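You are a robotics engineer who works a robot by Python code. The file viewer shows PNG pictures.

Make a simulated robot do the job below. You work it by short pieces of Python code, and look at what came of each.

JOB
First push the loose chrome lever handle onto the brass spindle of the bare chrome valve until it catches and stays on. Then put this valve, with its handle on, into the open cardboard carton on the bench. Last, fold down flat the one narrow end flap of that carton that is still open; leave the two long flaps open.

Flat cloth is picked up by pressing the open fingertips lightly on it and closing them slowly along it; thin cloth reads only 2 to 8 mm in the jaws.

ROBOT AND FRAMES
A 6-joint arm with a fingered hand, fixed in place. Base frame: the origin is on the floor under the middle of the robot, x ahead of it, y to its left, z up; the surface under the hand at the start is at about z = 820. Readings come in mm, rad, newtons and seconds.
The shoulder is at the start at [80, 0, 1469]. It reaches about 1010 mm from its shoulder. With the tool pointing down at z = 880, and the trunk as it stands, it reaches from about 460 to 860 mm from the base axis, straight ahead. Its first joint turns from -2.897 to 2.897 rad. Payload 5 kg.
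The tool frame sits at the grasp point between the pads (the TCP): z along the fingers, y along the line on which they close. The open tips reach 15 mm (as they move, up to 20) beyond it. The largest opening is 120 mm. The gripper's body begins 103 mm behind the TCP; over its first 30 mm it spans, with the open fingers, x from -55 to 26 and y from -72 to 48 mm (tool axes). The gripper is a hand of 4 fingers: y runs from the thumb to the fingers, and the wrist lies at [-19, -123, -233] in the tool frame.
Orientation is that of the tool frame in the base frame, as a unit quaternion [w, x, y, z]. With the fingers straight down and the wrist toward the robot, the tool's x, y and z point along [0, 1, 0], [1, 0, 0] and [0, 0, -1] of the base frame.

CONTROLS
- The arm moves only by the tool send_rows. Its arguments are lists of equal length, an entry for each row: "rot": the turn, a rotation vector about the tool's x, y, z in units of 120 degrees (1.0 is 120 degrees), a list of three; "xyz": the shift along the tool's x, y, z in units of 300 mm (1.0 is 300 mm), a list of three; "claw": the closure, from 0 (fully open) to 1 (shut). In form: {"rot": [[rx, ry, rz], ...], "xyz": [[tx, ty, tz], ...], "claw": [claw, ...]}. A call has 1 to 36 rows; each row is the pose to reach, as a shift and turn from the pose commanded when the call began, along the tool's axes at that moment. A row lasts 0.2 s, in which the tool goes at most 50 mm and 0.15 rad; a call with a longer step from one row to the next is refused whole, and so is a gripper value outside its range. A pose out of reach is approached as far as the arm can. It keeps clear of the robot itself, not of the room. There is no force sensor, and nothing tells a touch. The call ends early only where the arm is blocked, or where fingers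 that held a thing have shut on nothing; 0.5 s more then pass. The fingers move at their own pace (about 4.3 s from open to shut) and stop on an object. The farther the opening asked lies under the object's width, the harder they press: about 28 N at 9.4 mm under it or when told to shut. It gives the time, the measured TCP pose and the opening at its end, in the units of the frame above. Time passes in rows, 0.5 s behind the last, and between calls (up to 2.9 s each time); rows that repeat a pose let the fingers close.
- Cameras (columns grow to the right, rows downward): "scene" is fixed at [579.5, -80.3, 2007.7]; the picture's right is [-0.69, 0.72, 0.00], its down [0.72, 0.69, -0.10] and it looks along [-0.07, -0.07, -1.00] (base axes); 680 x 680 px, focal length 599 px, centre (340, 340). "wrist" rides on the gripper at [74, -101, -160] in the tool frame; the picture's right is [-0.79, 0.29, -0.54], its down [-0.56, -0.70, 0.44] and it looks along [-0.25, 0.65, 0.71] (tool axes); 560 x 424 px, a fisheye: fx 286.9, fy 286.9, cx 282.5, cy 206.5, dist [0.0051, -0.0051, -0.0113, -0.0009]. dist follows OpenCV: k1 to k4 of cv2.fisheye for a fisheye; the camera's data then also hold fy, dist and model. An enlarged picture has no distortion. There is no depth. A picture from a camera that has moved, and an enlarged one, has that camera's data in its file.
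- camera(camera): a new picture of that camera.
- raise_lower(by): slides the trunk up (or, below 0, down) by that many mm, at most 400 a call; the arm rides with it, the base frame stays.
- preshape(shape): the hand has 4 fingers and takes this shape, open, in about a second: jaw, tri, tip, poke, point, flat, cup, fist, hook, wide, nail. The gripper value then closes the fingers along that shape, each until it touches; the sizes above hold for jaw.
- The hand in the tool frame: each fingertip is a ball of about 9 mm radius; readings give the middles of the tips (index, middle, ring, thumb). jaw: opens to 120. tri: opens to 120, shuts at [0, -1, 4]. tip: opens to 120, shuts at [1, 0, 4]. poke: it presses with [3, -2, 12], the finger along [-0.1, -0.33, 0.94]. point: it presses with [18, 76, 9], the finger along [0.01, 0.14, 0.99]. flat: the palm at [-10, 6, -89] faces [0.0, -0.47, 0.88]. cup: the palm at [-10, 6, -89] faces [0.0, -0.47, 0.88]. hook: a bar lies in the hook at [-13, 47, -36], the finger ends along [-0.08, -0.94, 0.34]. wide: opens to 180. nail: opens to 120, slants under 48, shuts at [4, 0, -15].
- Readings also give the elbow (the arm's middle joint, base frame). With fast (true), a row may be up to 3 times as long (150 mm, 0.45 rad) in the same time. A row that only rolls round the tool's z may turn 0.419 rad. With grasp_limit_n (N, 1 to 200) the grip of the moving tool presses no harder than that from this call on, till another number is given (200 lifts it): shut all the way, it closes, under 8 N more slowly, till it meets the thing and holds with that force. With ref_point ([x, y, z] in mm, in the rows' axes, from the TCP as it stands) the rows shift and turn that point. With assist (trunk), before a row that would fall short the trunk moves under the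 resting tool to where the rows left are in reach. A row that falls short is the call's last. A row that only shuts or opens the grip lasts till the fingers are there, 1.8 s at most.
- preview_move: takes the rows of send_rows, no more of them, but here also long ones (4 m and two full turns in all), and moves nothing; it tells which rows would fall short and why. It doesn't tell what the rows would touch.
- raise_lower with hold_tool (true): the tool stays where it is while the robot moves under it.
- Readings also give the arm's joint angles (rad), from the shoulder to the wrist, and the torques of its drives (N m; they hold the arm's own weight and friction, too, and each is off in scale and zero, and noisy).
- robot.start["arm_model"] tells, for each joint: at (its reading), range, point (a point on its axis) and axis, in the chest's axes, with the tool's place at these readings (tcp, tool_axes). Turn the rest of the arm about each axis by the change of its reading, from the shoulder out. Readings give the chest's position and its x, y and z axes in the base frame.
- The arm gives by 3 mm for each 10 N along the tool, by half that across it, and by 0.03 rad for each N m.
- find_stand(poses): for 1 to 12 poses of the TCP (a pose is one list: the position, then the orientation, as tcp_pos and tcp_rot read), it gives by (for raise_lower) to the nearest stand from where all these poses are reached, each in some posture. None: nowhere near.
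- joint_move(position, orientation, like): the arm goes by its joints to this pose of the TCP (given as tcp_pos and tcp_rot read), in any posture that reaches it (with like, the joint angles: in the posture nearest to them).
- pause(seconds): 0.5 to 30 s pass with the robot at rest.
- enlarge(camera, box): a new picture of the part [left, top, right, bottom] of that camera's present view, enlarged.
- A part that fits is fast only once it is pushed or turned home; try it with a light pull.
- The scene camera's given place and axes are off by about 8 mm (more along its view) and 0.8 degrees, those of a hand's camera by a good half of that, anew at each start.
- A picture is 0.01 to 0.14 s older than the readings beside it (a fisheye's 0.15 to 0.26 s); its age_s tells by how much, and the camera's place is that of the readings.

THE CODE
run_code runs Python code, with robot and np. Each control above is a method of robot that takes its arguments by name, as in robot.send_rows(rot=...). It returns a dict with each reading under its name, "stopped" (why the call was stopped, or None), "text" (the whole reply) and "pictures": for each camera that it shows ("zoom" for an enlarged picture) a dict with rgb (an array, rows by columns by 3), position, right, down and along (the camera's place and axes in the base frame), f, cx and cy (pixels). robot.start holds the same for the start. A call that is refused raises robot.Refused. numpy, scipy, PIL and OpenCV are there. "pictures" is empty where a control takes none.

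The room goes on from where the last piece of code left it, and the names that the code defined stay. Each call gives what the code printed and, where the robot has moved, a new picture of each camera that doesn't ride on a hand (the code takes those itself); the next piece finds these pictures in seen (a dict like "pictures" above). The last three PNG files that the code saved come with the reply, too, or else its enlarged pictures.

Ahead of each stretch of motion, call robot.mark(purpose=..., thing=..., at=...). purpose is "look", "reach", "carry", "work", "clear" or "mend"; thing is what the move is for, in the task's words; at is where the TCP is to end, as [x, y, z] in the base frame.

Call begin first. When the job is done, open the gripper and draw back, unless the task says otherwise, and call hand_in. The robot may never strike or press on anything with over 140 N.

Request:
begin()

```text
The code runs in /workdir/runs/start0.
time_s: 0.0
tcp_pos: [544.2, -465.3, 1277.8]
tcp_rot: [0.0, 0.707, 0.707, 0.0]
gripper_width: 119.5
shape: jaw
fingertips: [[8.3, 69.1, 3.3], [-13.8, 68.6, 6.1], [-36.0, 69.3, -1.0], [-0.1, -69.5, 1.5]]
joint angles: [0.958, 0.953, 0.0, 1.534, 0.574, -2.007, -0.581]
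joint torques: [0.77, 28.88, 0.22, 9.03, 1.21, 1.87, -0.33]
elbow: [284.3, -292.3, 1263.4]
trunk travel left (down, up): [-748.0, 92.0]
chest position: [-0.1, 0.5, 1469.4]
chest axes: [[1.0, -0.0002, -0.0001], [0.0002, 1.0, 0.0002], [0.0001, -0.0002, 1.0]]
at 0 s; pictures: scene
```

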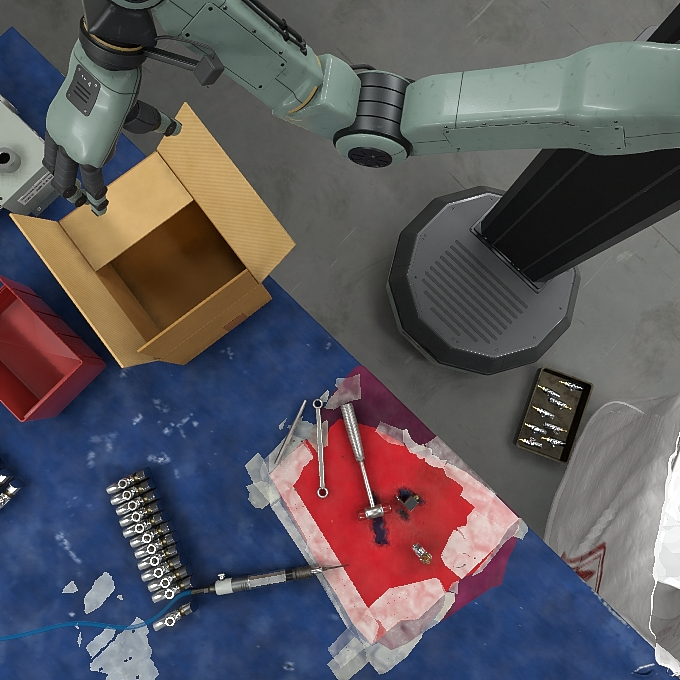

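```python
import numpy as np, cv2
from PIL import Image
print({k:v for k,v in robot.start.items() if k not in ('pictures','text')})
p=robot.start['pictures']['scene']; print({k:v for k,v in p.items() if k!='rgb'})
def zoom(box,name,cam='scene'):
    r=robot.enlarge(camera=cam,box=box); z=r['pictures']['zoom']
    Image.fromarray(z['rgb']).save(name+'.png'); print(name,z['rgb'].shape,{k:v for k,v in z.items() if k!='rgb'})
    return z
z1=zoom([340,465,460,585],'z1')
z2=zoom([0,80,310,390],'z2')
w=robot.camera(camera='wrist')['pictures']['wrist']; Image.fromarray(w['rgb']).save('w.png'); print({k:v for k,v in w.items() if k!='rgb'})
```

```text
{'stopped': None, 'time_s': 0.0, 'tcp_pos': [544.2, -465.3, 1277.8], 'tcp_rot': [0.0, 0.707, 0.707, 0.0], 'gripper_width': 119.5, 'shape': 'jaw', 'fingertips': [[8.3, 69.1, 3.3], [-13.8, 68.6, 6.1], [-36.0, 69.3, -1.0], [-0.1, -69.5, 1.5]], 'joint angles': [0.958, 0.953, 0.0, 1.534, 0.574, -2.007, -0.581], 'joint torques': [0.77, 28.88, 0.22, 9.03, 1.21, 1.87, -0.33], 'elbow': [284.3, -292.3, 1263.4], 'trunk travel left (down, up)': [-748.0, 92.0], 'chest position': [-0.1, 0.5, 1469.4], 'chest axes': [[1.0, -0.0002, -0.0001], [0.0002, 1.0, 0.0002], [0.0001, -0.0002, 1.0]], 'arm_model': {'at': [0.95766, 0.95225, 0.0, 1.53502, 0.57404, -2.0073, -0.58154], 'range': [[-2.86234, 2.86234], [-1.15192, 2.16421], [0.0, 0.0], [0.03491, 2.56563], [-2.86234, 2.86234], [-2.00713, 2.00713], [-3.00197, 3.00197]], 'point': [[79.9, 0.3, 105.1], [79.9, 0.3, 0.1], [137.1, -81.1, -70.7], [283.7, -289.4, -204.4], [339.4, -368.6, -141.6], [420.4, -483.6, 41.8], [462.5, -483.7, -14.1]], 'axis': [[0.0001, -0.0002, -1.0], [-0.8178, -0.5755, 0.0], [0.0, 0.0, 0.0], [-0.8178, -0.5755, 0.0], [0.3502, -0.4976, 0.7935], [-0.4388, -0.8357, -0.3304], [0.6019, -0.0003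, -0.7986]], 'slides': [False, False, False, False, False, False, False], 'tcp': [543.3, -464.3, -191.2], 'tool_axes': [[0.0002, 1.0, -0.0002], [1.0, -0.0002, 0.0001], [0.0001, -0.0002, -1.0]]}}
{'position': array([ 579.5,  -80.3, 2007.7]), 'right': array([-0.6933,  0.7206,  0.    ]), 'down': array([ 0.7173,  0.6902, -0.0953]), 'along': array([-0.0687, -0.0661, -0.9954]), 'f': 598.9, 'cx': 340.0, 'cy': 340.0, 'age_s': 0.123}
z1 (680, 680, 3) {'position': array([ 579.5,  -80.3, 2007.7]), 'right': array([-0.6933,  0.7206,  0.    ]), 'down': array([ 0.7173,  0.6902, -0.0953]), 'along': array([-0.0687, -0.0661, -0.9954]), 'f': 3393.9, 'cx': 0.0, 'cy': -708.3, 'age_s': 0.123}
z2 (680, 680, 3) {'position': array([ 579.5,  -80.3, 2007.7]), 'right': array([-0.6933,  0.7206,  0.    ]), 'down': array([ 0.7173,  0.6902, -0.0953]), 'along': array([-0.0687, -0.0661, -0.9954]), 'f': 1313.8, 'cx': 745.8, 'cy': 570.3, 'age_s': 0.123}
{'position': array([ 442.5, -390.6, 1438.6]), 'right': array([ 0.2885, -0.7897,  0.5414]), 'down': array([-0.701 , -0.5595, -0.4424]), 'along': array([ 0.6523, -0.2518, -0.715 ]), 'f': 286.9, 'cx': 282.5, 'cy': 206.5, 'fy': 286.9, 'dist': array([ 0.0051, -0.0051, -0.0113, -0.0009]), 'model': 'fisheye', 'age_s': 0.254}
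at 0 s; pictures: z1.png, z2.png, w.png
```

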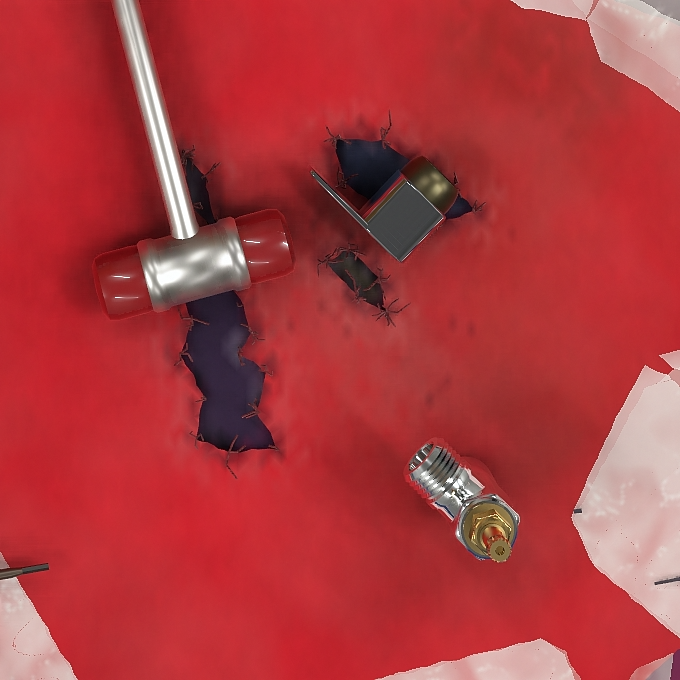

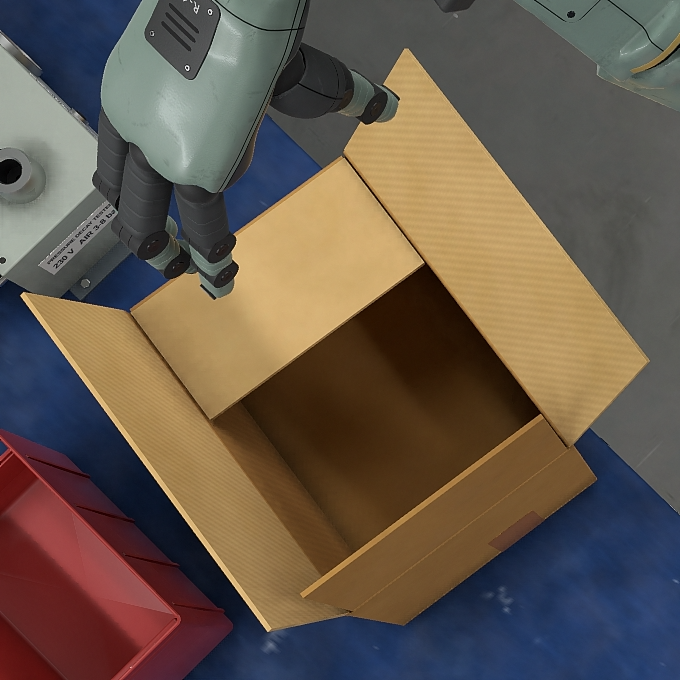

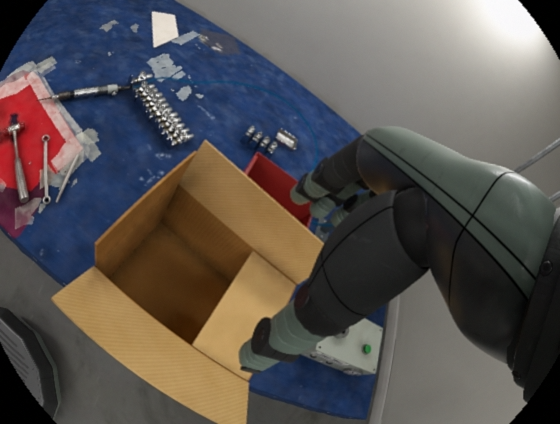

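```python
z3=zoom([387,482,427,522],'z3')
z4=zoom([402,533,442,573],'z4')
z5=zoom([0,60,120,180],'z5','wrist')
```

```text
z3 (680, 680, 3) {'position': array([ 579.5,  -80.3, 2007.7]), 'right': array([-0.6933,  0.7206,  0.    ]), 'down': array([ 0.7173,  0.6902, -0.0953]), 'along': array([-0.0687, -0.0661, -0.9954]), 'f': 9582.8, 'cx': -732.0, 'cy': -2252.0, 'age_s': 0.123}
z4 (680, 680, 3) {'position': array([ 579.5,  -80.3, 2007.7]), 'right': array([-0.6933,  0.7206,  0.    ]), 'down': array([ 0.7173,  0.6902, -0.0953]), 'along': array([-0.0687, -0.0661, -0.9954]), 'f': 9582.8, 'cx': -972.0, 'cy': -3068.0, 'age_s': 0.123}
z5 (560, 560, 3) {'position': array([ 442.5, -390.6, 1438.6]), 'right': array([ 0.2885, -0.7897,  0.5414]), 'down': array([-0.701 , -0.5595, -0.4424]), 'along': array([ 0.6523, -0.2518, -0.715 ]), 'f': 274.4, 'cx': 588.3, 'cy': 588.3, 'age_s': 0.254}
at 0 s; pictures: z3.png, z4.png, z5.png
```

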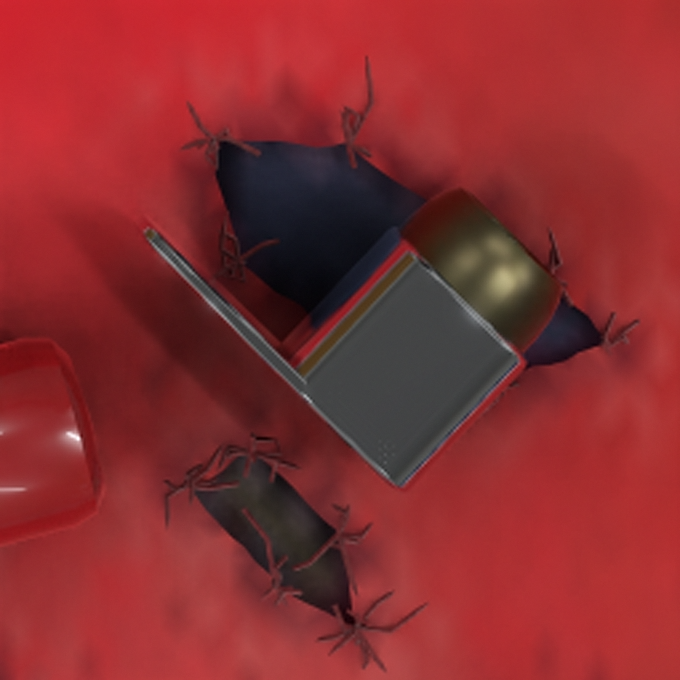

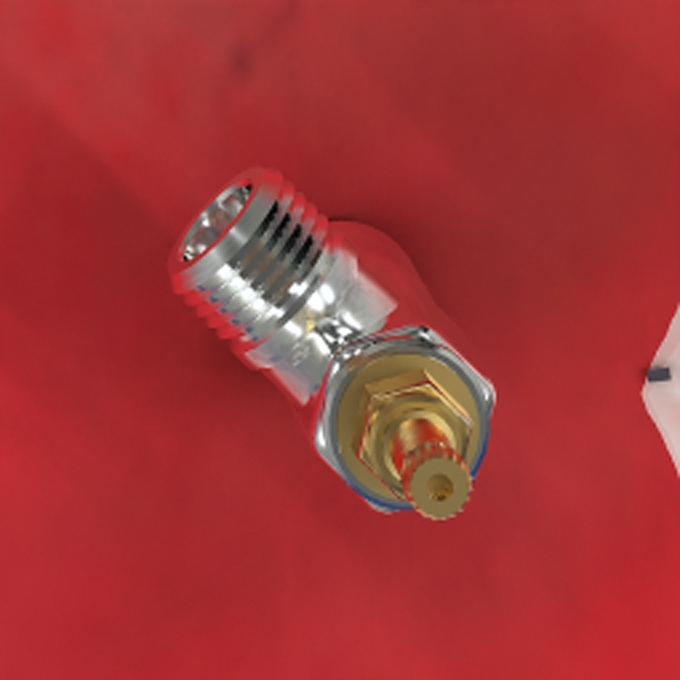

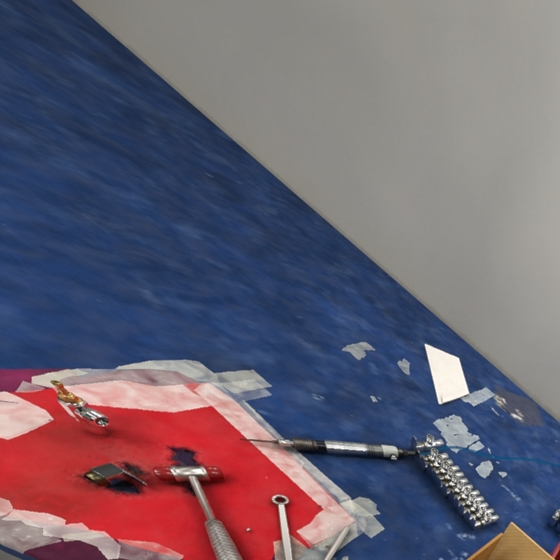

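```python
def ray(p,u,v):
    if p.get('model')=='fisheye':
        K=np.array([[p['f'],0,p['cx']],[0,p['fy'],p['cy']],[0,0,1.]])
        xy=cv2.fisheye.undistortPoints(np.array([[[u,v]]],float),K,np.array(p['dist'],float))[0,0]
    else: xy=((u-p['cx'])/p['f'],(v-p['cy'])/p['f'])
    d=np.array(p['along'])+xy[0]*np.array(p['right'])+xy[1]*np.array(p['down'])
    return np.array(p['position'],float),d/np.linalg.norm(d)
def atz(p,u,v,z):
    o,d=ray(p,u,v); return o+d*(z-o[2])/d[2]
def proj(p,X):
    X=np.atleast_2d(np.array(X,float))-p['position']
    c=np.stack([X@p['right'],X@p['down'],X@p['along']],1)
    if p.get('model')=='fisheye':
        K=np.array([[p['f'],0,p['cx']],[0,p['fy'],p['cy']],[0,0,1.]])
        return cv2.fisheye.projectPoints(c[None],np.zeros(3),np.zeros(3),K,np.array(p['dist'],float))[0][0]
    return np.stack([p['cx']+p['f']*c[:,0]/c[:,2],p['cy']+p['f']*c[:,1]/c[:,2]],1)
def tri(*obs):
    A=np.zeros((3,3));b=np.zeros(3);R=[]
    for p,u,v in obs:
        o,d=ray(p,u,v);M=np.eye(3)-np.outer(d,d);A+=M;b+=M@o;R.append((o,M))
    X=np.linalg.solve(A,b); return X,[round(float(np.linalg.norm(M@(X-o))),1) for o,M in R]
np.set_printoptions(precision=3,suppress=True)
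for n,uv in dict(A=(303,393),B=(415,252),C=(525,360),D=(400,488),tip=(148,232),n1=(460,188),n2=(562,292)).items(): print(n,atz(z3,*uv,845))
print('spindle',atz(z4,440,488,880),'base',atz(z4,350,290,820))
for b in ([0,110,30,140],[0,130,40,170]):
    try:
        z=zoom(b,'zw%d'%b[1],'wrist')
        print(proj(z,[atz(z3,410,370,845),atz(z4,440,488,880)]))
    except Exception as e: print(e)
print(proj(w,[atz(z3,410,370,845),atz(z4,440,488,880)]))
```

```text
A [641.413 149.843 845.   ]
B [620.237 148.184 845.   ]
C [620.337 166.215 845.   ]
D [641.462 165.703 845.   ]
tip [640.556 123.703 845.   ]
n1 [611.088 146.929 845.   ]
n2 [611.517 163.969 845.   ]
spindle [683.785 243.754 880.   ] base [679.951 237.372 820.   ]
zw110 (560, 560, 3) {'position': array([ 442.5, -390.6, 1438.6]), 'right': array([ 0.288, -0.79 ,  0.541]), 'down': array([-0.701, -0.559, -0.442]), 'along': array([ 0.652, -0.252, -0.715]), 'f': 1308.5, 'cx': 2207.4, 'cy': 874.0, 'age_s': 0.254}
[[ -29.754  311.998]
 [-210.708  -38.642]]
zw130 (560, 560, 3) {'position': array([ 442.5, -390.6, 1438.6]), 'right': array([ 0.288, -0.79 ,  0.541]), 'down': array([-0.701, -0.559, -0.442]), 'along': array([ 0.652, -0.252, -0.715]), 'f': 1150.8, 'cx': 1876.0, 'cy': 632.9, 'age_s': 0.254}
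[[ -91.533  138.63 ]
 [-250.679 -169.751]]
[[ -5.84  134.065]
 [ -6.372  97.474]]
at 0 s; pictures: zw110.png, zw130.png
```

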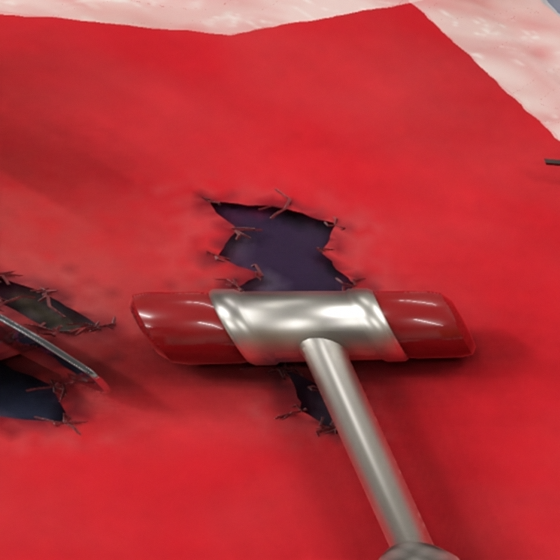

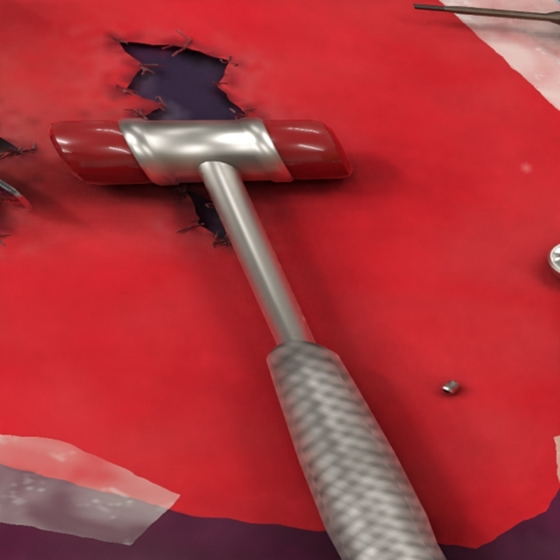

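```python
z6=zoom([0,70,70,140],'z6','wrist')
print(proj(z6,[atz(z3,410,370,845),atz(z4,440,488,880)]))
def crop(p,box,s,name):
    im=Image.fromarray(p['rgb']).crop(box); im=im.resize((im.width*s,im.height*s),Image.BICUBIC); im.save(name+'.png')
c=proj(z6,[atz(z3,410,370,845),atz(z4,440,488,880)]).mean(0).astype(int)
bx=(c[0]-110,c[1]-110,c[0]+130,c[1]+130); print(bx)
crop(z6,bx,4,'z6c')
```

```text
z6 (560, 560, 3) {'position': array([ 442.5, -390.6, 1438.6]), 'right': array([ 0.288, -0.79 ,  0.541]), 'down': array([-0.701, -0.559, -0.442]), 'along': array([ 0.652, -0.252, -0.715]), 'f': 302.6, 'cx': 648.6, 'cy': 648.6, 'age_s': 0.254}
[[131.242 518.633]
 [ 89.395 437.545]]
(np.int64(0), np.int64(368), np.int64(240), np.int64(608))
at 0 s; pictures: z6.png, z6c.png
```

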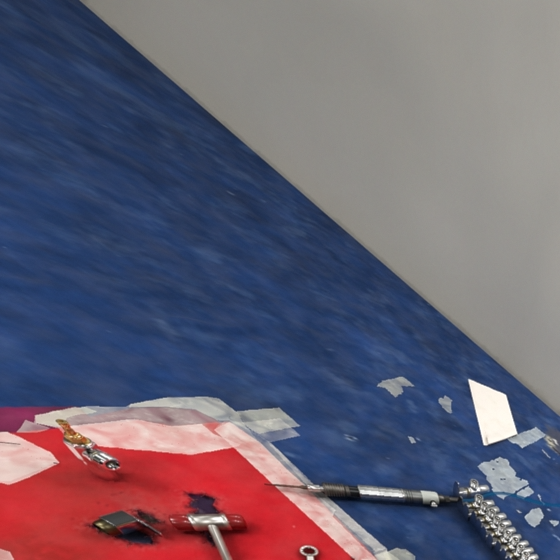

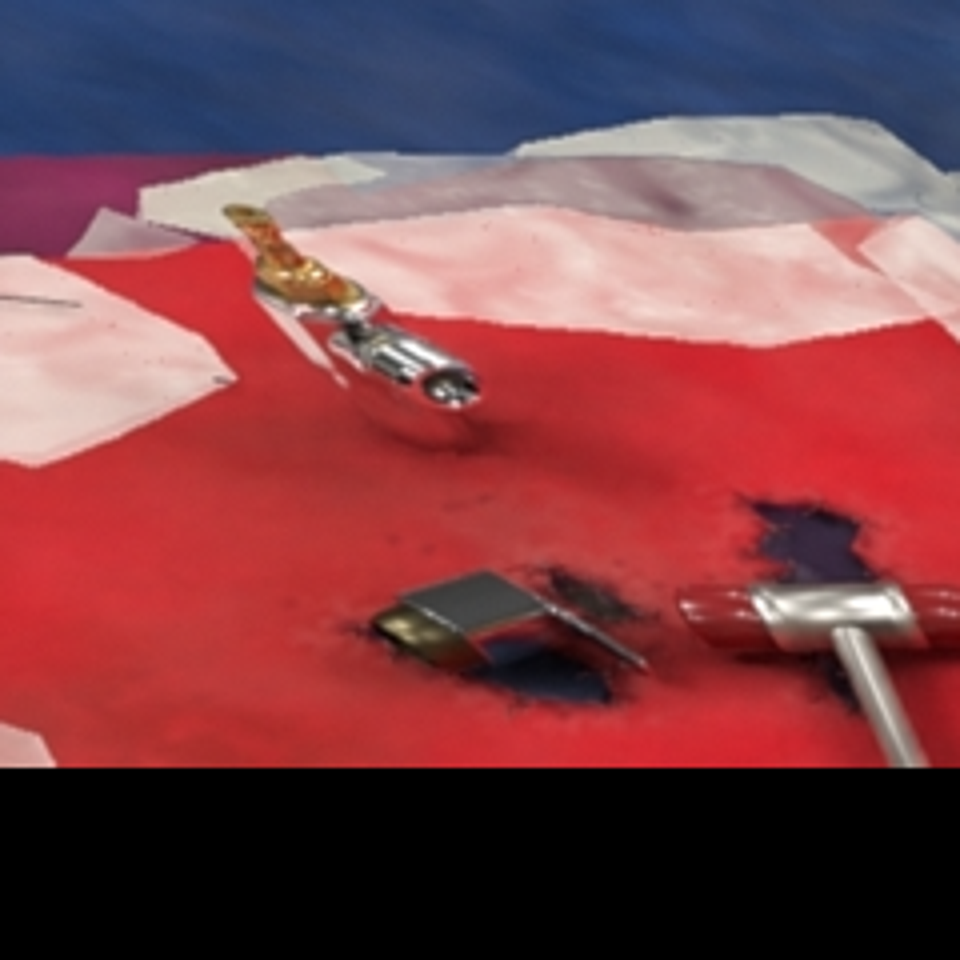

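```python
z7=zoom([40,130,290,380],'z7','wrist')
z8=zoom([120,250,280,410],'z8')
print(tri((z4,440,488),(z6,243/4,368+211/4)))
print(tri((z3,400,488),(z6,487/4,368+572/4)),tri((z3,415,252),(z6,467/4,368+634/4)),tri((z3,525,360),(z6,398/4,368+599/4)))
print(tri((z1,572,517),(z6,238/4,368+378/4)))
```

```text
z7 (560, 560, 3) {'position': array([ 442.5, -390.6, 1438.6]), 'right': array([ 0.288, -0.79 ,  0.541]), 'down': array([-0.701, -0.559, -0.442]), 'along': array([ 0.652, -0.252, -0.715]), 'f': 379.7, 'cx': 548.5, 'cy': 154.1, 'age_s': 0.254}
z8 (680, 680, 3) {'position': array([ 579.5,  -80.3, 2007.7]), 'right': array([-0.693,  0.721,  0.   ]), 'down': array([ 0.717,  0.69 , -0.095]), 'along': array([-0.069, -0.066, -0.995]), 'f': 2545.4, 'cx': 935.0, 'cy': 382.5, 'age_s': 0.123}
(array([676.366, 237.38 , 908.54 ]), [5.1, 5.1])
(array([637.017, 166.767, 847.536]), [4.6, 4.6]) (array([616.357, 149.085, 847.35 ]), [4.0, 4.0]) (array([616.264, 167.301, 846.55 ]), [4.3, 4.3])
(array([658.864, 269.369, 830.786]), [4.8, 4.8])
at 0 s; pictures: z7.png, z8.png
```

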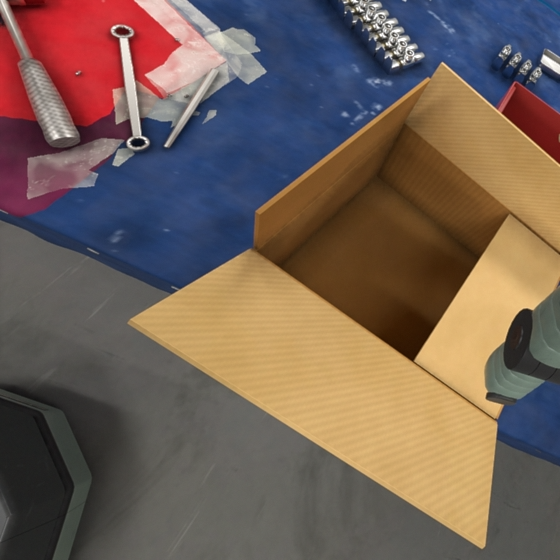

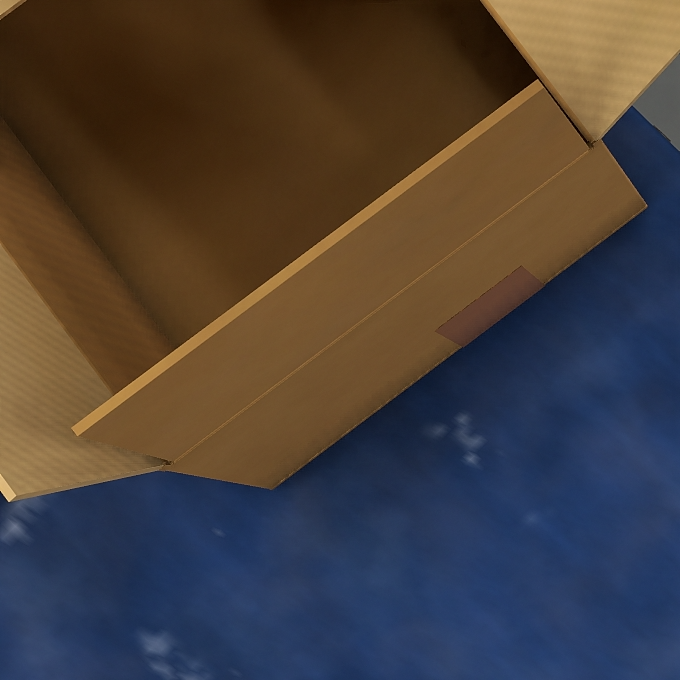

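```python
pairs={'hinge near':((z8,592,147),(z7,255,248)),
'flap top near':((z8,540,83),(z7,257,211)),
'flap top far':((z8,75,432),(z7,428,78)),
'farlong top +y':((z8,12,499),(z7,442,63)),
'nearlong tip +y':((z2,649,361),(z7,128,322)),
'nearlong tip -y':((z2,407,48),(z7,485,547)),
'closed near':((z2,424,264),(z7,415,360)),
'closed far':((z2,212,418),(z7,510,213)),
'corner -y near':((z2,343,155),(z7,497,419)),
'ring1':((p,322.5,492.5),(z7,122,32)),'ring2':((p,318,404),(z7,138,143))}
for k,v in pairs.items(): print(k,tri(*v))
print('bottom',atz(z8,647,207,820),atz(z8,274,489,820), atz(z7,380,175,823))
print('hinge far',atz(z8,168,464,970))
from scipy.spatial.transform import Rotation as Rot
from scipy.optimize import least_squares
am=robot.start['arm_model']; q0=np.array(am['at']); RNG=np.array(am['range'])
def fk(q,chest=1469.4,allp=False):
    R=np.eye(3);t=np.zeros(3);pts=[]
    for i in range(7):
        a=np.array(am['axis'][i]);pt=np.array(am['point'][i])
        pts.append(R@pt+t+[0,0,chest])
        if np.linalg.norm(a)<.5: continue
        Ri=Rot.from_rotvec(a/np.linalg.norm(a)*(q[i]-q0[i])).as_matrix()
        t=t+R@(pt-Ri@pt);R=R@Ri
    P=R@np.array(am['tcp'])+t+[0,0,chest];Rt=R@np.array(am['tool_axes']).T
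    return (P,Rt,np.array(pts)) if allp else (P,Rt)
idx=[0,1,3,4,5,6]
def ik(P,R,seed,chest=1469.4):
    def f(x):
        q=np.zeros(7);q[idx]=x;p_,R_=fk(q,chest)
        return np.r_[(p_-P)/300,Rot.from_matrix(R_@R.T).as_rotvec()]
    s=least_squares(f,np.clip(np.array(seed)[idx],RNG[idx,0]+1e-4,RNG[idx,1]-1e-4),bounds=(RNG[idx,0],RNG[idx,1]))
    q=np.zeros(7);q[idx]=s.x;return q,np.linalg.norm(s.fun)
print(fk(q0,allp=True))
```

```text
hinge near (array([ 535.375, -312.671,  994.311]), [1.6, 1.6])
flap top near (array([ 535.58 , -316.513, 1104.902]), [2.6, 2.6])
flap top far (array([ 740.667, -346.288, 1102.145]), [3.3, 3.3])
farlong top +y (array([ 773.724, -346.399, 1100.097]), [2.7, 2.7])
nearlong tip +y (array([ 450.564, -299.269, 1067.907]), [2.6, 2.6])
nearlong tip -y (array([ 405.894, -601.785, 1057.858]), [0.5, 0.5])
closed near (array([ 509.773, -499.65 ,  993.386]), [1.4, 1.4])
closed far (array([ 711.736, -527.247, 1001.096]), [1.8, 1.8])
corner -y near (array([ 492.638, -607.032,  998.144]), [1.5, 1.5])
ring1 (array([729.661,  23.835, 835.243]), [4.7, 4.7])
ring2 (array([ 615.543, -100.795,  832.216]), [3.4, 3.4])
bottom [ 531.8   -314.783  820.   ] [ 747.485 -346.924  820.   ] [ 747.712 -347.962  823.   ]
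hinge far [ 749.092 -351.703  970.   ]
(array([ 543.3, -464.3, 1278.2]), array([[ 0.,  1.,  0.],
       [ 1., -0., -0.],
       [-0.,  0., -1.]]), array([[  79.9,    0.3, 1574.5],
       [  79.9,    0.3, 1469.5],
       [ 137.1,  -81.1, 1398.7],
       [ 283.7, -289.4, 1265. ],
       [ 339.4, -368.6, 1327.8],
       [ 420.4, -483.6, 1511.2],
       [ 462.5, -483.7, 1455.3]]))
at 0 s; pictures: none, as the robot has not moved
```

```python
def RA(phi,yaw=0):
    s,c=np.sin(np.radians(phi)),np.cos(np.radians(phi))
    R=np.array([[-c,0,s],[0,1,0],[-s,0,-c]]).T
    return Rot.from_euler('z',yaw,degrees=True).as_matrix()@R
for ch in (1469,1400,1350):
  for phi in (15,25):
    q,e=ik([625,157,835],RA(phi),[0,1.2,0,.5,0,-1,-1],ch); print(ch,phi,'grasp',q,round(e,3),fk(q,ch,True)[2][[3,5]].round())
    for yaw in (0,20):
        q2,e=ik([676,237,895],RA(phi-90,yaw),q,ch); print('   ins',yaw,q2,round(e,3),fk(q2,ch,True)[2][[3,5]].round().tolist())
robot.mark(purpose='reach',thing='chrome lever handle',at=[625,157,836])
r=robot.preshape(shape='tip'); print(r['text'])
za=zoom([20,60,200,240],'za')
w1=robot.camera(camera='wrist')['pictures']['wrist']; Image.fromarray(w1['rgb']).resize((1120,848),Image.BICUBIC).save('w.png')
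```

```text
1469 15 grasp [-0.054  0.838  0.     0.325  0.667 -1.424 -1.619] 0.0 [[ 408.   18. 1225.]
 [ 704.   34. 1055.]]
   ins 0 [-0.294  0.06   0.     1.355  1.395 -0.366 -2.873] 0.0 [[140.0, 18.0, 1065.0], [456.0, 114.0, 974.0]]
   ins 20 [-0.11   0.163  0.     1.246  1.416 -0.884 -3.002] 0.019 [[184.0, 12.0, 1074.0], [511.0, 48.0, 981.0]]
1469 25 grasp [-0.053  0.897  0.     0.208  0.666 -1.455 -1.562] 0.098 [[ 422.   18. 1245.]
 [ 708.   33. 1058.]]
   ins 0 [-0.282  0.082  0.     1.44   0.907 -0.498 -2.286] 0.0 [[149.0, 20.0, 1066.0], [473.0, 114.0, 1011.0]]
   ins 20 [-0.116  0.189  0.     1.302  1.201 -0.94  -2.709] 0.0 [[194.0, 13.0, 1076.0], [527.0, 52.0, 1011.0]]
1400 15 grasp [-0.054  0.684  0.     0.842  0.667 -1.71  -1.396] 0.0 [[ 367.   16. 1109.]
 [ 704.   34. 1055.]]
   ins 0 [-0.294  0.031  0.     1.594  0.943 -0.45  -2.383] 0.0 [[129.0, 15.0, 994.0], [456.0, 114.0, 974.0]]
   ins 20 [-0.106  0.134  0.     1.469  1.285 -0.931 -2.782] 0.0 [[172.0, 10.0, 1002.0], [511.0, 46.0, 974.0]]
1400 25 grasp [-0.051  0.975  0.     0.208  0.667 -1.575 -1.505] 0.009 [[ 438.   19. 1204.]
 [ 738.   34. 1040.]]
   ins 0 [-0.282  0.071  0.     1.655  0.679 -0.643 -2.016] 0.0 [[145.0, 19.0, 997.0], [473.0, 114.0, 1011.0]]
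   ins 20 [-0.116  0.173  0.     1.526  1.075 -1.028 -2.482] 0.0 [[188.0, 13.0, 1006.0], [527.0, 52.0, 1011.0]]
1350 15 grasp [-0.054  0.669  0.     1.015  0.687 -1.834 -1.294] 0.0 [[ 362.   16. 1055.]
 [ 704.   34. 1055.]]
   ins 0 [-0.294  0.033  0.     1.738  0.742 -0.548 -2.155] 0.0 [[130.0, 15.0, 944.0], [456.0, 114.0, 974.0]]
   ins 20 [-0.106  0.133  0.     1.616  1.187 -0.979 -2.612] 0.0 [[172.0, 10.0, 952.0], [511.0, 46.0, 974.0]]
1350 25 grasp [-0.051  0.829  0.     0.662  0.692 -1.821 -1.309] 0.0 [[ 406.   17. 1104.]
 [ 741.   34. 1038.]]
   ins 0 [-0.282  0.085  0.     1.785  0.578 -0.76  -1.885] 0.0 [[150.0, 21.0, 948.0], [473.0, 114.0, 1011.0]]
   ins 20 [-0.116  0.184  0.     1.659  1.006 -1.1   -2.341] 0.0 [[192.0, 13.0, 957.0], [527.0, 52.0, 1011.0]]
time_s: 0.9
tcp_pos: [544.1, -465.1, 1277.9]
tcp_rot: [0.0, 0.707, 0.707, 0.0]
gripper_width: 116.0
shape: tip
fingertips: [[-0.4, 64.3, 4.6], [-12.5, -4.0, -49.9], [-33.4, -7.5, -63.0], [-0.7, -70.1, 2.1]]
joint angles: [0.958, 0.953, 0.0, 1.536, 0.574, -2.007, -0.581]
joint torques: [1.1, 28.6, 0.45, 9.18, 1.13, 1.82, -0.4]
elbow: [284.3, -292.3, 1263.4]
trunk travel left (down, up): [-748.0, 92.0]
chest position: [-0.2, 0.5, 1469.4]
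chest axes: [[1.0, 0.0001, 0.0], [-0.0001, 1.0, 0.0002], [0.0, -0.0002, 1.0]]
za (680, 680, 3) {'position': array([ 579.5,  -80.3, 2007.7]), 'right': array([-0.693,  0.721,  0.   ]), 'down': array([ 0.717,  0.69 , -0.095]), 'along': array([-0.069, -0.066, -0.995]), 'f': 2262.6, 'cx': 1208.9, 'cy': 1057.8, 'age_s': 0.126}
at 1 s; pictures: scene, za.png, w.png
```

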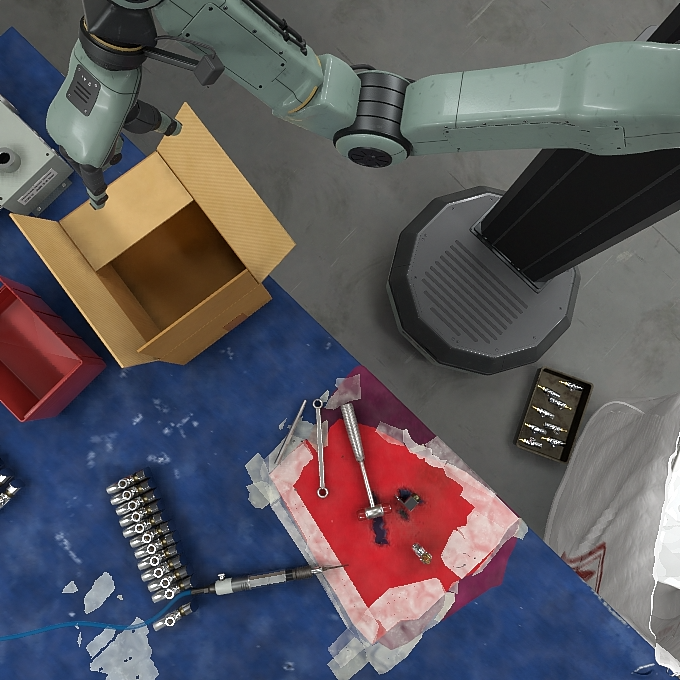

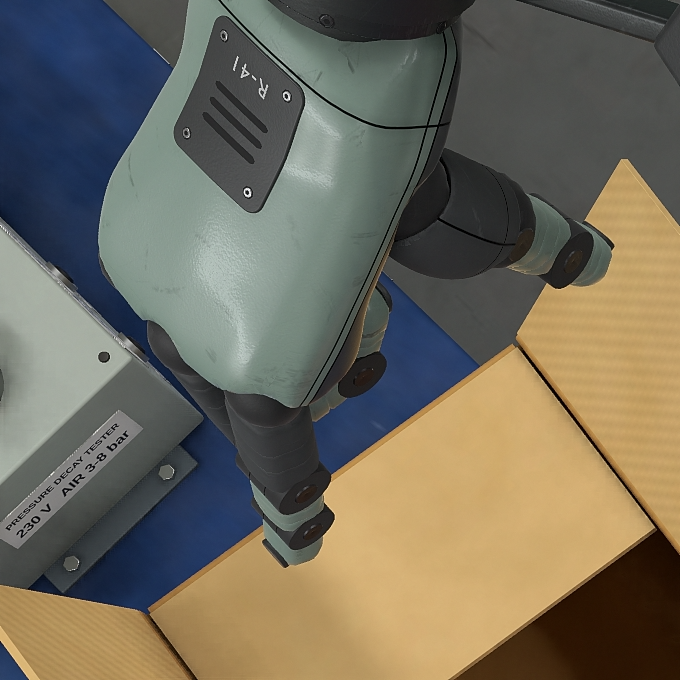

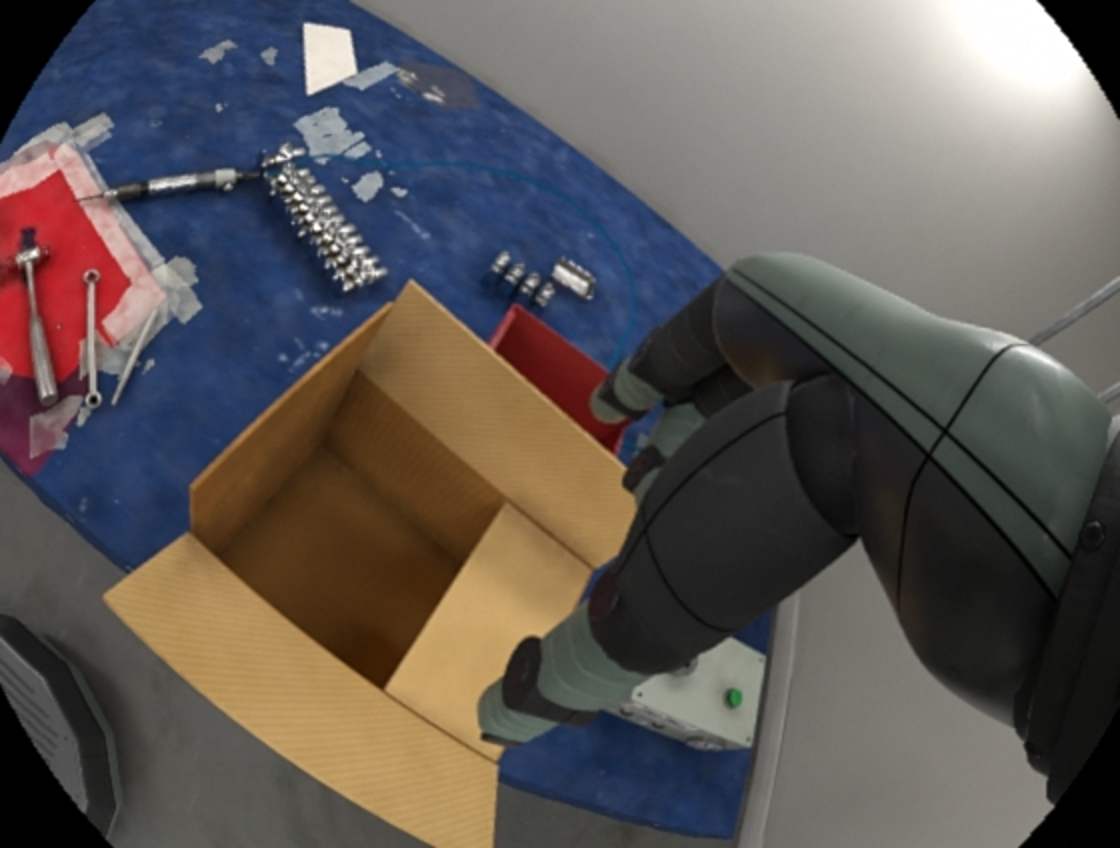

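```python
for uv in [(100,250),(130,290),(230,392),(300,405)]: print(atz(za,*uv,1365)-[544,-465,1278])
print('tips',atz(za,298,545,1273.4)-[544,-465,1278],atz(za,592,262,1276)-[544,-465,1278])
def q2R(q): return Rot.from_quat([q[1],q[2],q[3],q[0]]).as_matrix()
def R2q(R): x=Rot.from_matrix(R).as_quat(); return [float(x[3]),*map(float,x[:3])]
S={'P':np.array([544.2,-465.3,1277.8]),'R':q2R([0,.7071068,.7071068,0]),'claw':0.0,'last':r}
def rows(poses,claws):
    return dict(rot=[(Rot.from_matrix(S['R'].T@R).as_rotvec()/np.radians(120)).tolist() for P,R in poses],
                xyz=[(S['R'].T@(np.array(P)-S['P'])/300).tolist() for P,R in poses],claw=[float(c) for c in claws])
from scipy.interpolate import PchipInterpolator
from scipy.spatial.transform import Slerp
def path(way,step=40,ang=0.12,nmin=2,ease=0.5):
    W=[(S['P'],S['R'])]+[(np.array(P,float),R) for P,R in way]
    d=[max(np.linalg.norm(b[0]-a[0])/step,np.linalg.norm(Rot.from_matrix(a[1].T@b[1]).as_rotvec())/ang,1e-3) for a,b in zip(W,W[1:])]
    t=np.r_[0,np.cumsum(d)]; fp=PchipInterpolator(t,np.array([a[0] for a in W])); fr=Slerp(t,Rot.from_matrix([a[1] for a in W]))
    n=max(nmin,int(np.ceil(t[-1])))
    while True:
        u=np.arange(n+1)/n; u=u-ease*np.sin(2*np.pi*u)/(2*np.pi); tt=np.clip(u*t[-1],0,t[-1])
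        Ps=fp(tt);Rs=fr(tt)
        if np.linalg.norm(np.diff(Ps,axis=0),axis=1).max()<49 and (Rs[:-1].inv()*Rs[1:]).magnitude().max()<.147: break
        n+=1
    return list(zip(Ps[1:],Rs[1:].as_matrix()))
def show(r):
    print('t',r['time_s'],'stopped',r['stopped'],'tcp',r['tcp_pos'],'cmd',S['P'].round(1),'rot err deg',np.degrees(Rot.from_matrix(q2R(r['tcp_rot'])@S['R'].T).as_rotvec()).round(2),'w',r['gripper_width'])
    print('  tips',r['fingertips'],'\n  q',r['joint angles'],'tq',r['joint torques'],'chest',r['chest position'],'elbow',r['elbow'])
def send(poses,claw=None,**kw):
    n=len(poses)
    if claw is None: cl=[S['claw']]*n
    elif np.isscalar(claw): cl=np.linspace(S['claw'],claw,n+1)[1:]
    else: cl=claw
    r=robot.send_rows(**rows(poses,cl),**kw)
    S['P'],S['R'],S['claw'],S['last']=np.array(poses[-1][0],float),poses[-1][1],float(cl[-1]),r
    show(r)
    if r['stopped']: print(r['text'])
    return r
def prev(poses): 
    r=robot.preview_move(**rows(poses,[S['claw']]*len(poses))); print(len(poses),r['text'])
ps=path([([590,-200,1215],Slerp([0,1],Rot.from_matrix([S['R'],RA(20)]))(0.42).as_matrix()),([622,150,1000],RA(20))])
prev(ps)
q=q0
for P,R in ps[::2]+ps[-1:]:
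    q,e=ik(P,R,q); print(P.round(),q,round(e,3),fk(q,allp=True)[2][3].round())
```

```text
[ 45.524 -60.323  87.   ]
[ 47.834 -45.026  87.   ]
[48.905 -1.285 87.   ]
[37.392 16.37  87.   ]
tips [71.578 -1.855 -4.6  ] [-64.881   0.298  -2.   ]
21 would fall short: row 1, 2, 3, 4, 5, 6, 7, 8, 9, 10, 11, 12, 13, 14, 15, 16, 17, 18, 19, 20, 21 (row 1: joint 5 at its end (1 is at the shoulder); short by 10.0 mm and 0.017 rad; another posture of the arm reaches the last pose; with assist the robot looks for a place from which the rows are in reach)
fingertips at the last pose, as now bent (base frame): [[620.0, 215.0, 995.0], [650.0, 147.0, 1043.0], [674.0, 143.0, 1048.0], [621.0, 81.0, 998.0]]
[ 548. -449. 1276.] [ 0.941  0.939  0.     1.544  0.592 -2.007 -0.589] 0.022 [ 287. -284. 1260.]
[ 555. -410. 1270.] [ 0.901  0.9    0.     1.577  0.635 -2.007 -0.601] 0.075 [ 293. -269. 1247.]
[ 565. -357. 1260.] [ 0.839  0.845  0.     1.621  0.689 -2.007 -0.616] 0.135 [ 300. -245. 1228.]
[ 577. -287. 1242.] [ 0.746  0.773  0.     1.668  0.747 -2.007 -0.638] 0.194 [ 309. -211. 1205.]
[ 589. -205. 1217.] [ 0.617  0.699  0.     1.69   0.796 -2.007 -0.676] 0.237 [ 318. -169. 1183.]
[ 600. -117. 1182.] [ 0.463  0.641  0.     1.669  0.814 -2.007 -0.729] 0.242 [ 326. -122. 1166.]
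[ 609.  -35. 1137.] [ 0.304  0.62   0.     1.572  0.803 -2.007 -0.817] 0.204 [ 336.  -80. 1161.]
[ 615.   34. 1092.] [ 0.17   0.637  0.     1.421  0.779 -2.007 -0.926] 0.14 [ 349.  -46. 1165.]
[ 619.   86. 1054.] [ 0.072  0.668  0.     1.27   0.756 -2.007 -1.032] 0.069 [ 362.  -20. 1174.]
[ 621.  123. 1024.] [ 0.007  0.693  0.     1.16   0.738 -2.007 -1.115] 0.005 [ 370.   -2. 1181.]
[ 622.  150. 1000.] [-0.042  0.726  0.     1.022  0.723 -1.956 -1.201] 0.0 [ 379.   13. 1191.]
[ 622.  150. 1000.] [-0.042  0.726  0.     1.022  0.723 -1.956 -1.201] 0.0 [ 379.   13. 1191.]
at 1 s; pictures: scene
```

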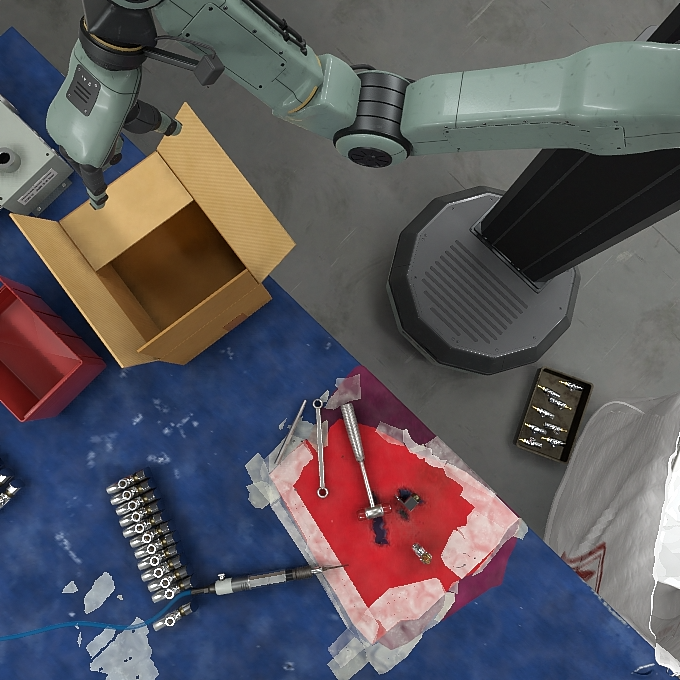

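```python
def jpath(way,ease=0.5,step=48,ang=.145,verbose=True):
    ch=S['last']['chest position'][2]
    qs=[ik(S['P'],S['R'],np.array(S['last']['joint angles']),ch)[0]]
    for P,R in way:
        q,e=ik(P,R,qs[-1],ch); qs.append(q)
        if e>1e-3: print('IK miss',P,e,q)
    qs=np.array(qs); W=[(S['P'],S['R'])]+[(np.array(P,float),R) for P,R in way]
    d=[max(np.linalg.norm(b[0]-a[0])/step,np.linalg.norm(Rot.from_matrix(a[1].T@b[1]).as_rotvec())/ang,1e-3) for a,b in zip(W,W[1:])]
    t=np.r_[0,np.cumsum(d)]; f=PchipInterpolator(t,qs); n=int(np.ceil(t[-1]))
    while True:
        u=np.arange(n+1)/n; u=u-ease*np.sin(2*np.pi*u)/(2*np.pi); Q=f(np.clip(u*t[-1],0,t[-1]))
        out=[fk(q,ch) for q in Q]; out[0]=W[0]; out[-1]=W[-1]
        Ps=np.array([o[0] for o in out]);Rs=Rot.from_matrix([o[1] for o in out])
        if np.linalg.norm(np.diff(Ps,axis=0),axis=1).max()<step and (Rs[:-1].inv()*Rs[1:]).magnitude().max()<ang: break
        n+=1
    if verbose:
        for q,(P,R) in list(zip(Q,out))[::2]:
            a=fk(q,ch,True)[2]; print(P.round(),q.round(2),'elbow',a[3].round(),'wrist',a[5].round(),'cam',(P+R@[74,-101,-160]).round())
    return out[1:]
ps=jpath([([622,150,970],RA(17))]); prev(ps)
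```

```text
[ 544. -465. 1278.] [ 0.96  0.95  0.    1.53  0.57 -2.   -0.58] elbow [ 284. -290. 1266.] wrist [ 421. -485. 1511.] cam [ 443. -391. 1438.]
[ 564. -444. 1264.] [ 0.91  0.94  0.    1.51  0.58 -2.   -0.61] elbow [ 295. -279. 1261.] wrist [ 446. -474. 1498.] cam [ 460. -379. 1426.]
[ 587. -416. 1247.] [ 0.86  0.93  0.    1.48  0.59 -1.99 -0.65] elbow [ 308. -264. 1256.] wrist [ 475. -458. 1483.] cam [ 480. -361. 1411.]
[ 614. -376. 1224.] [ 0.79  0.91  0.    1.44  0.59 -1.98 -0.7 ] elbow [ 323. -244. 1250.] wrist [ 513. -434. 1461.] cam [ 505. -336. 1391.]
[ 644. -320. 1195.] [ 0.69  0.88  0.    1.4   0.61 -1.97 -0.76] elbow [ 341. -216. 1241.] wrist [ 559. -397. 1432.] cam [ 535. -300. 1365.]
[ 671. -249. 1159.] [ 0.58  0.85  0.    1.34  0.62 -1.96 -0.84] elbow [ 358. -182. 1231.] wrist [ 608. -346. 1397.] cam [ 565. -253. 1333.]
[ 688. -168. 1121.] [ 0.46  0.82  0.    1.28  0.64 -1.95 -0.92] elbow [ 371. -143. 1220.] wrist [ 652. -281. 1357.] cam [ 590. -197. 1296.]
[ 692.  -86. 1082.] [ 0.33  0.79  0.    1.21  0.65 -1.93 -1.01] elbow [ 378. -103. 1209.] wrist [ 685. -210. 1316.] cam [ 607. -138. 1259.]
[ 684.  -12. 1048.] [ 0.22  0.76  0.    1.16  0.67 -1.92 -1.08] elbow [ 380.  -67. 1200.] wrist [ 705. -141. 1278.] cam [ 614.  -82. 1225.]
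[ 668.   49. 1020.] [ 0.13  0.73  0.    1.11  0.68 -1.91 -1.15] elbow [ 378.  -38. 1192.] wrist [ 713.  -81. 1246.] cam [ 613.  -34. 1197.]
[651.  93. 998.] [ 0.06  0.71  0.    1.07  0.69 -1.9  -1.2 ] elbow [ 374.  -16. 1186.] wrist [ 714.  -35. 1221.] cam [ 609.    2. 1175.]
[636. 125. 983.] [ 0.    0.7   0.    1.05  0.69 -1.89 -1.23] elbow [ 371.   -0. 1182.] wrist [ 712.   -0. 1202.] cam [ 604.   28. 1158.]
[622. 150. 970.] [-0.04  0.68  0.    1.02  0.7  -1.89 -1.26] elbow [ 367.   12. 1179.] wrist [ 709.   27. 1187.] cam [ 598.   49. 1145.]
24 every row is in reach
fingertips at the last pose, as now bent (base frame): [[620.0, 215.0, 965.0], [647.0, 147.0, 1014.0], [671.0, 143.0, 1021.0], [621.0, 81.0, 968.0]]
at 1 s; pictures: scene
```

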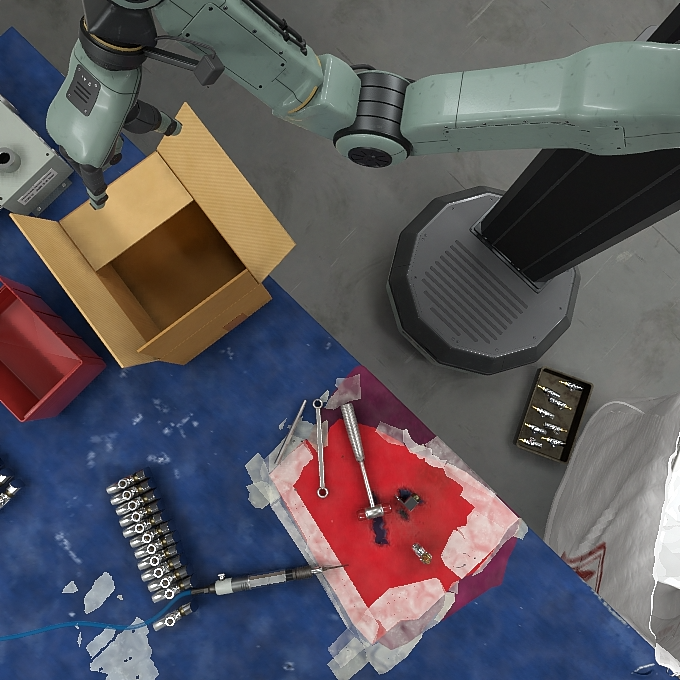

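```python
r=send(ps,0.55)
def wcam(name='w'):
    rr=robot.camera(camera='wrist'); w=rr['pictures']['wrist']; Image.fromarray(w['rgb']).resize((1120,848),Image.BICUBIC).save(name+'.png'); return w
def zat(X,half,name,cam='wrist',base=None,save=True):
    if base is None: base=robot.camera(camera=cam)['pictures'][cam]
    u,v=proj(base,X)[0]
    H,W=base['rgb'].shape[:2]; u=np.clip(u,half,W-half); v=np.clip(v,half,H-half)
    z=robot.enlarge(camera=cam,box=[int(u-half),int(v-half),int(u+half),int(v+half)])['pictures']['zoom']
    z['tcp']=(np.array(S['last']['tcp_pos']),q2R(S['last']['tcp_rot'])); z['cam']=cam
    if save: Image.fromarray(z['rgb']).save(name+'.png')
    return z
wa=wcam()
a_h=zat([622,152,838],36,'a_h',base=wa); a_v=zat([676,235,865],45,'a_v',base=wa)
a_all=zat([650,170,830],110,'a_all',base=wa,save=False)
```

```text
t 6.2 stopped None tcp [619.3, 151.5, 971.0] cmd [622. 150. 970.] rot err deg [-0.1  -0.2   0.13] w 53.0
  tips [[-0.2, 33.6, 6.2], [-11.9, -4.3, -56.4], [-33.0, -7.9, -66.9], [-0.4, -36.9, 3.0]] 
  q [-0.045, 0.677, 0.0, 1.042, 0.698, -1.892, -1.258] tq [1.74, 26.51, 0.38, 9.76, 1.76, 0.26, -0.36] chest [-0.4, 0.1, 1469.1] elbow [364.0, 14.2, 1174.9]
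at 6 s; pictures: scene, w.png, a_h.png, a_v.png
```

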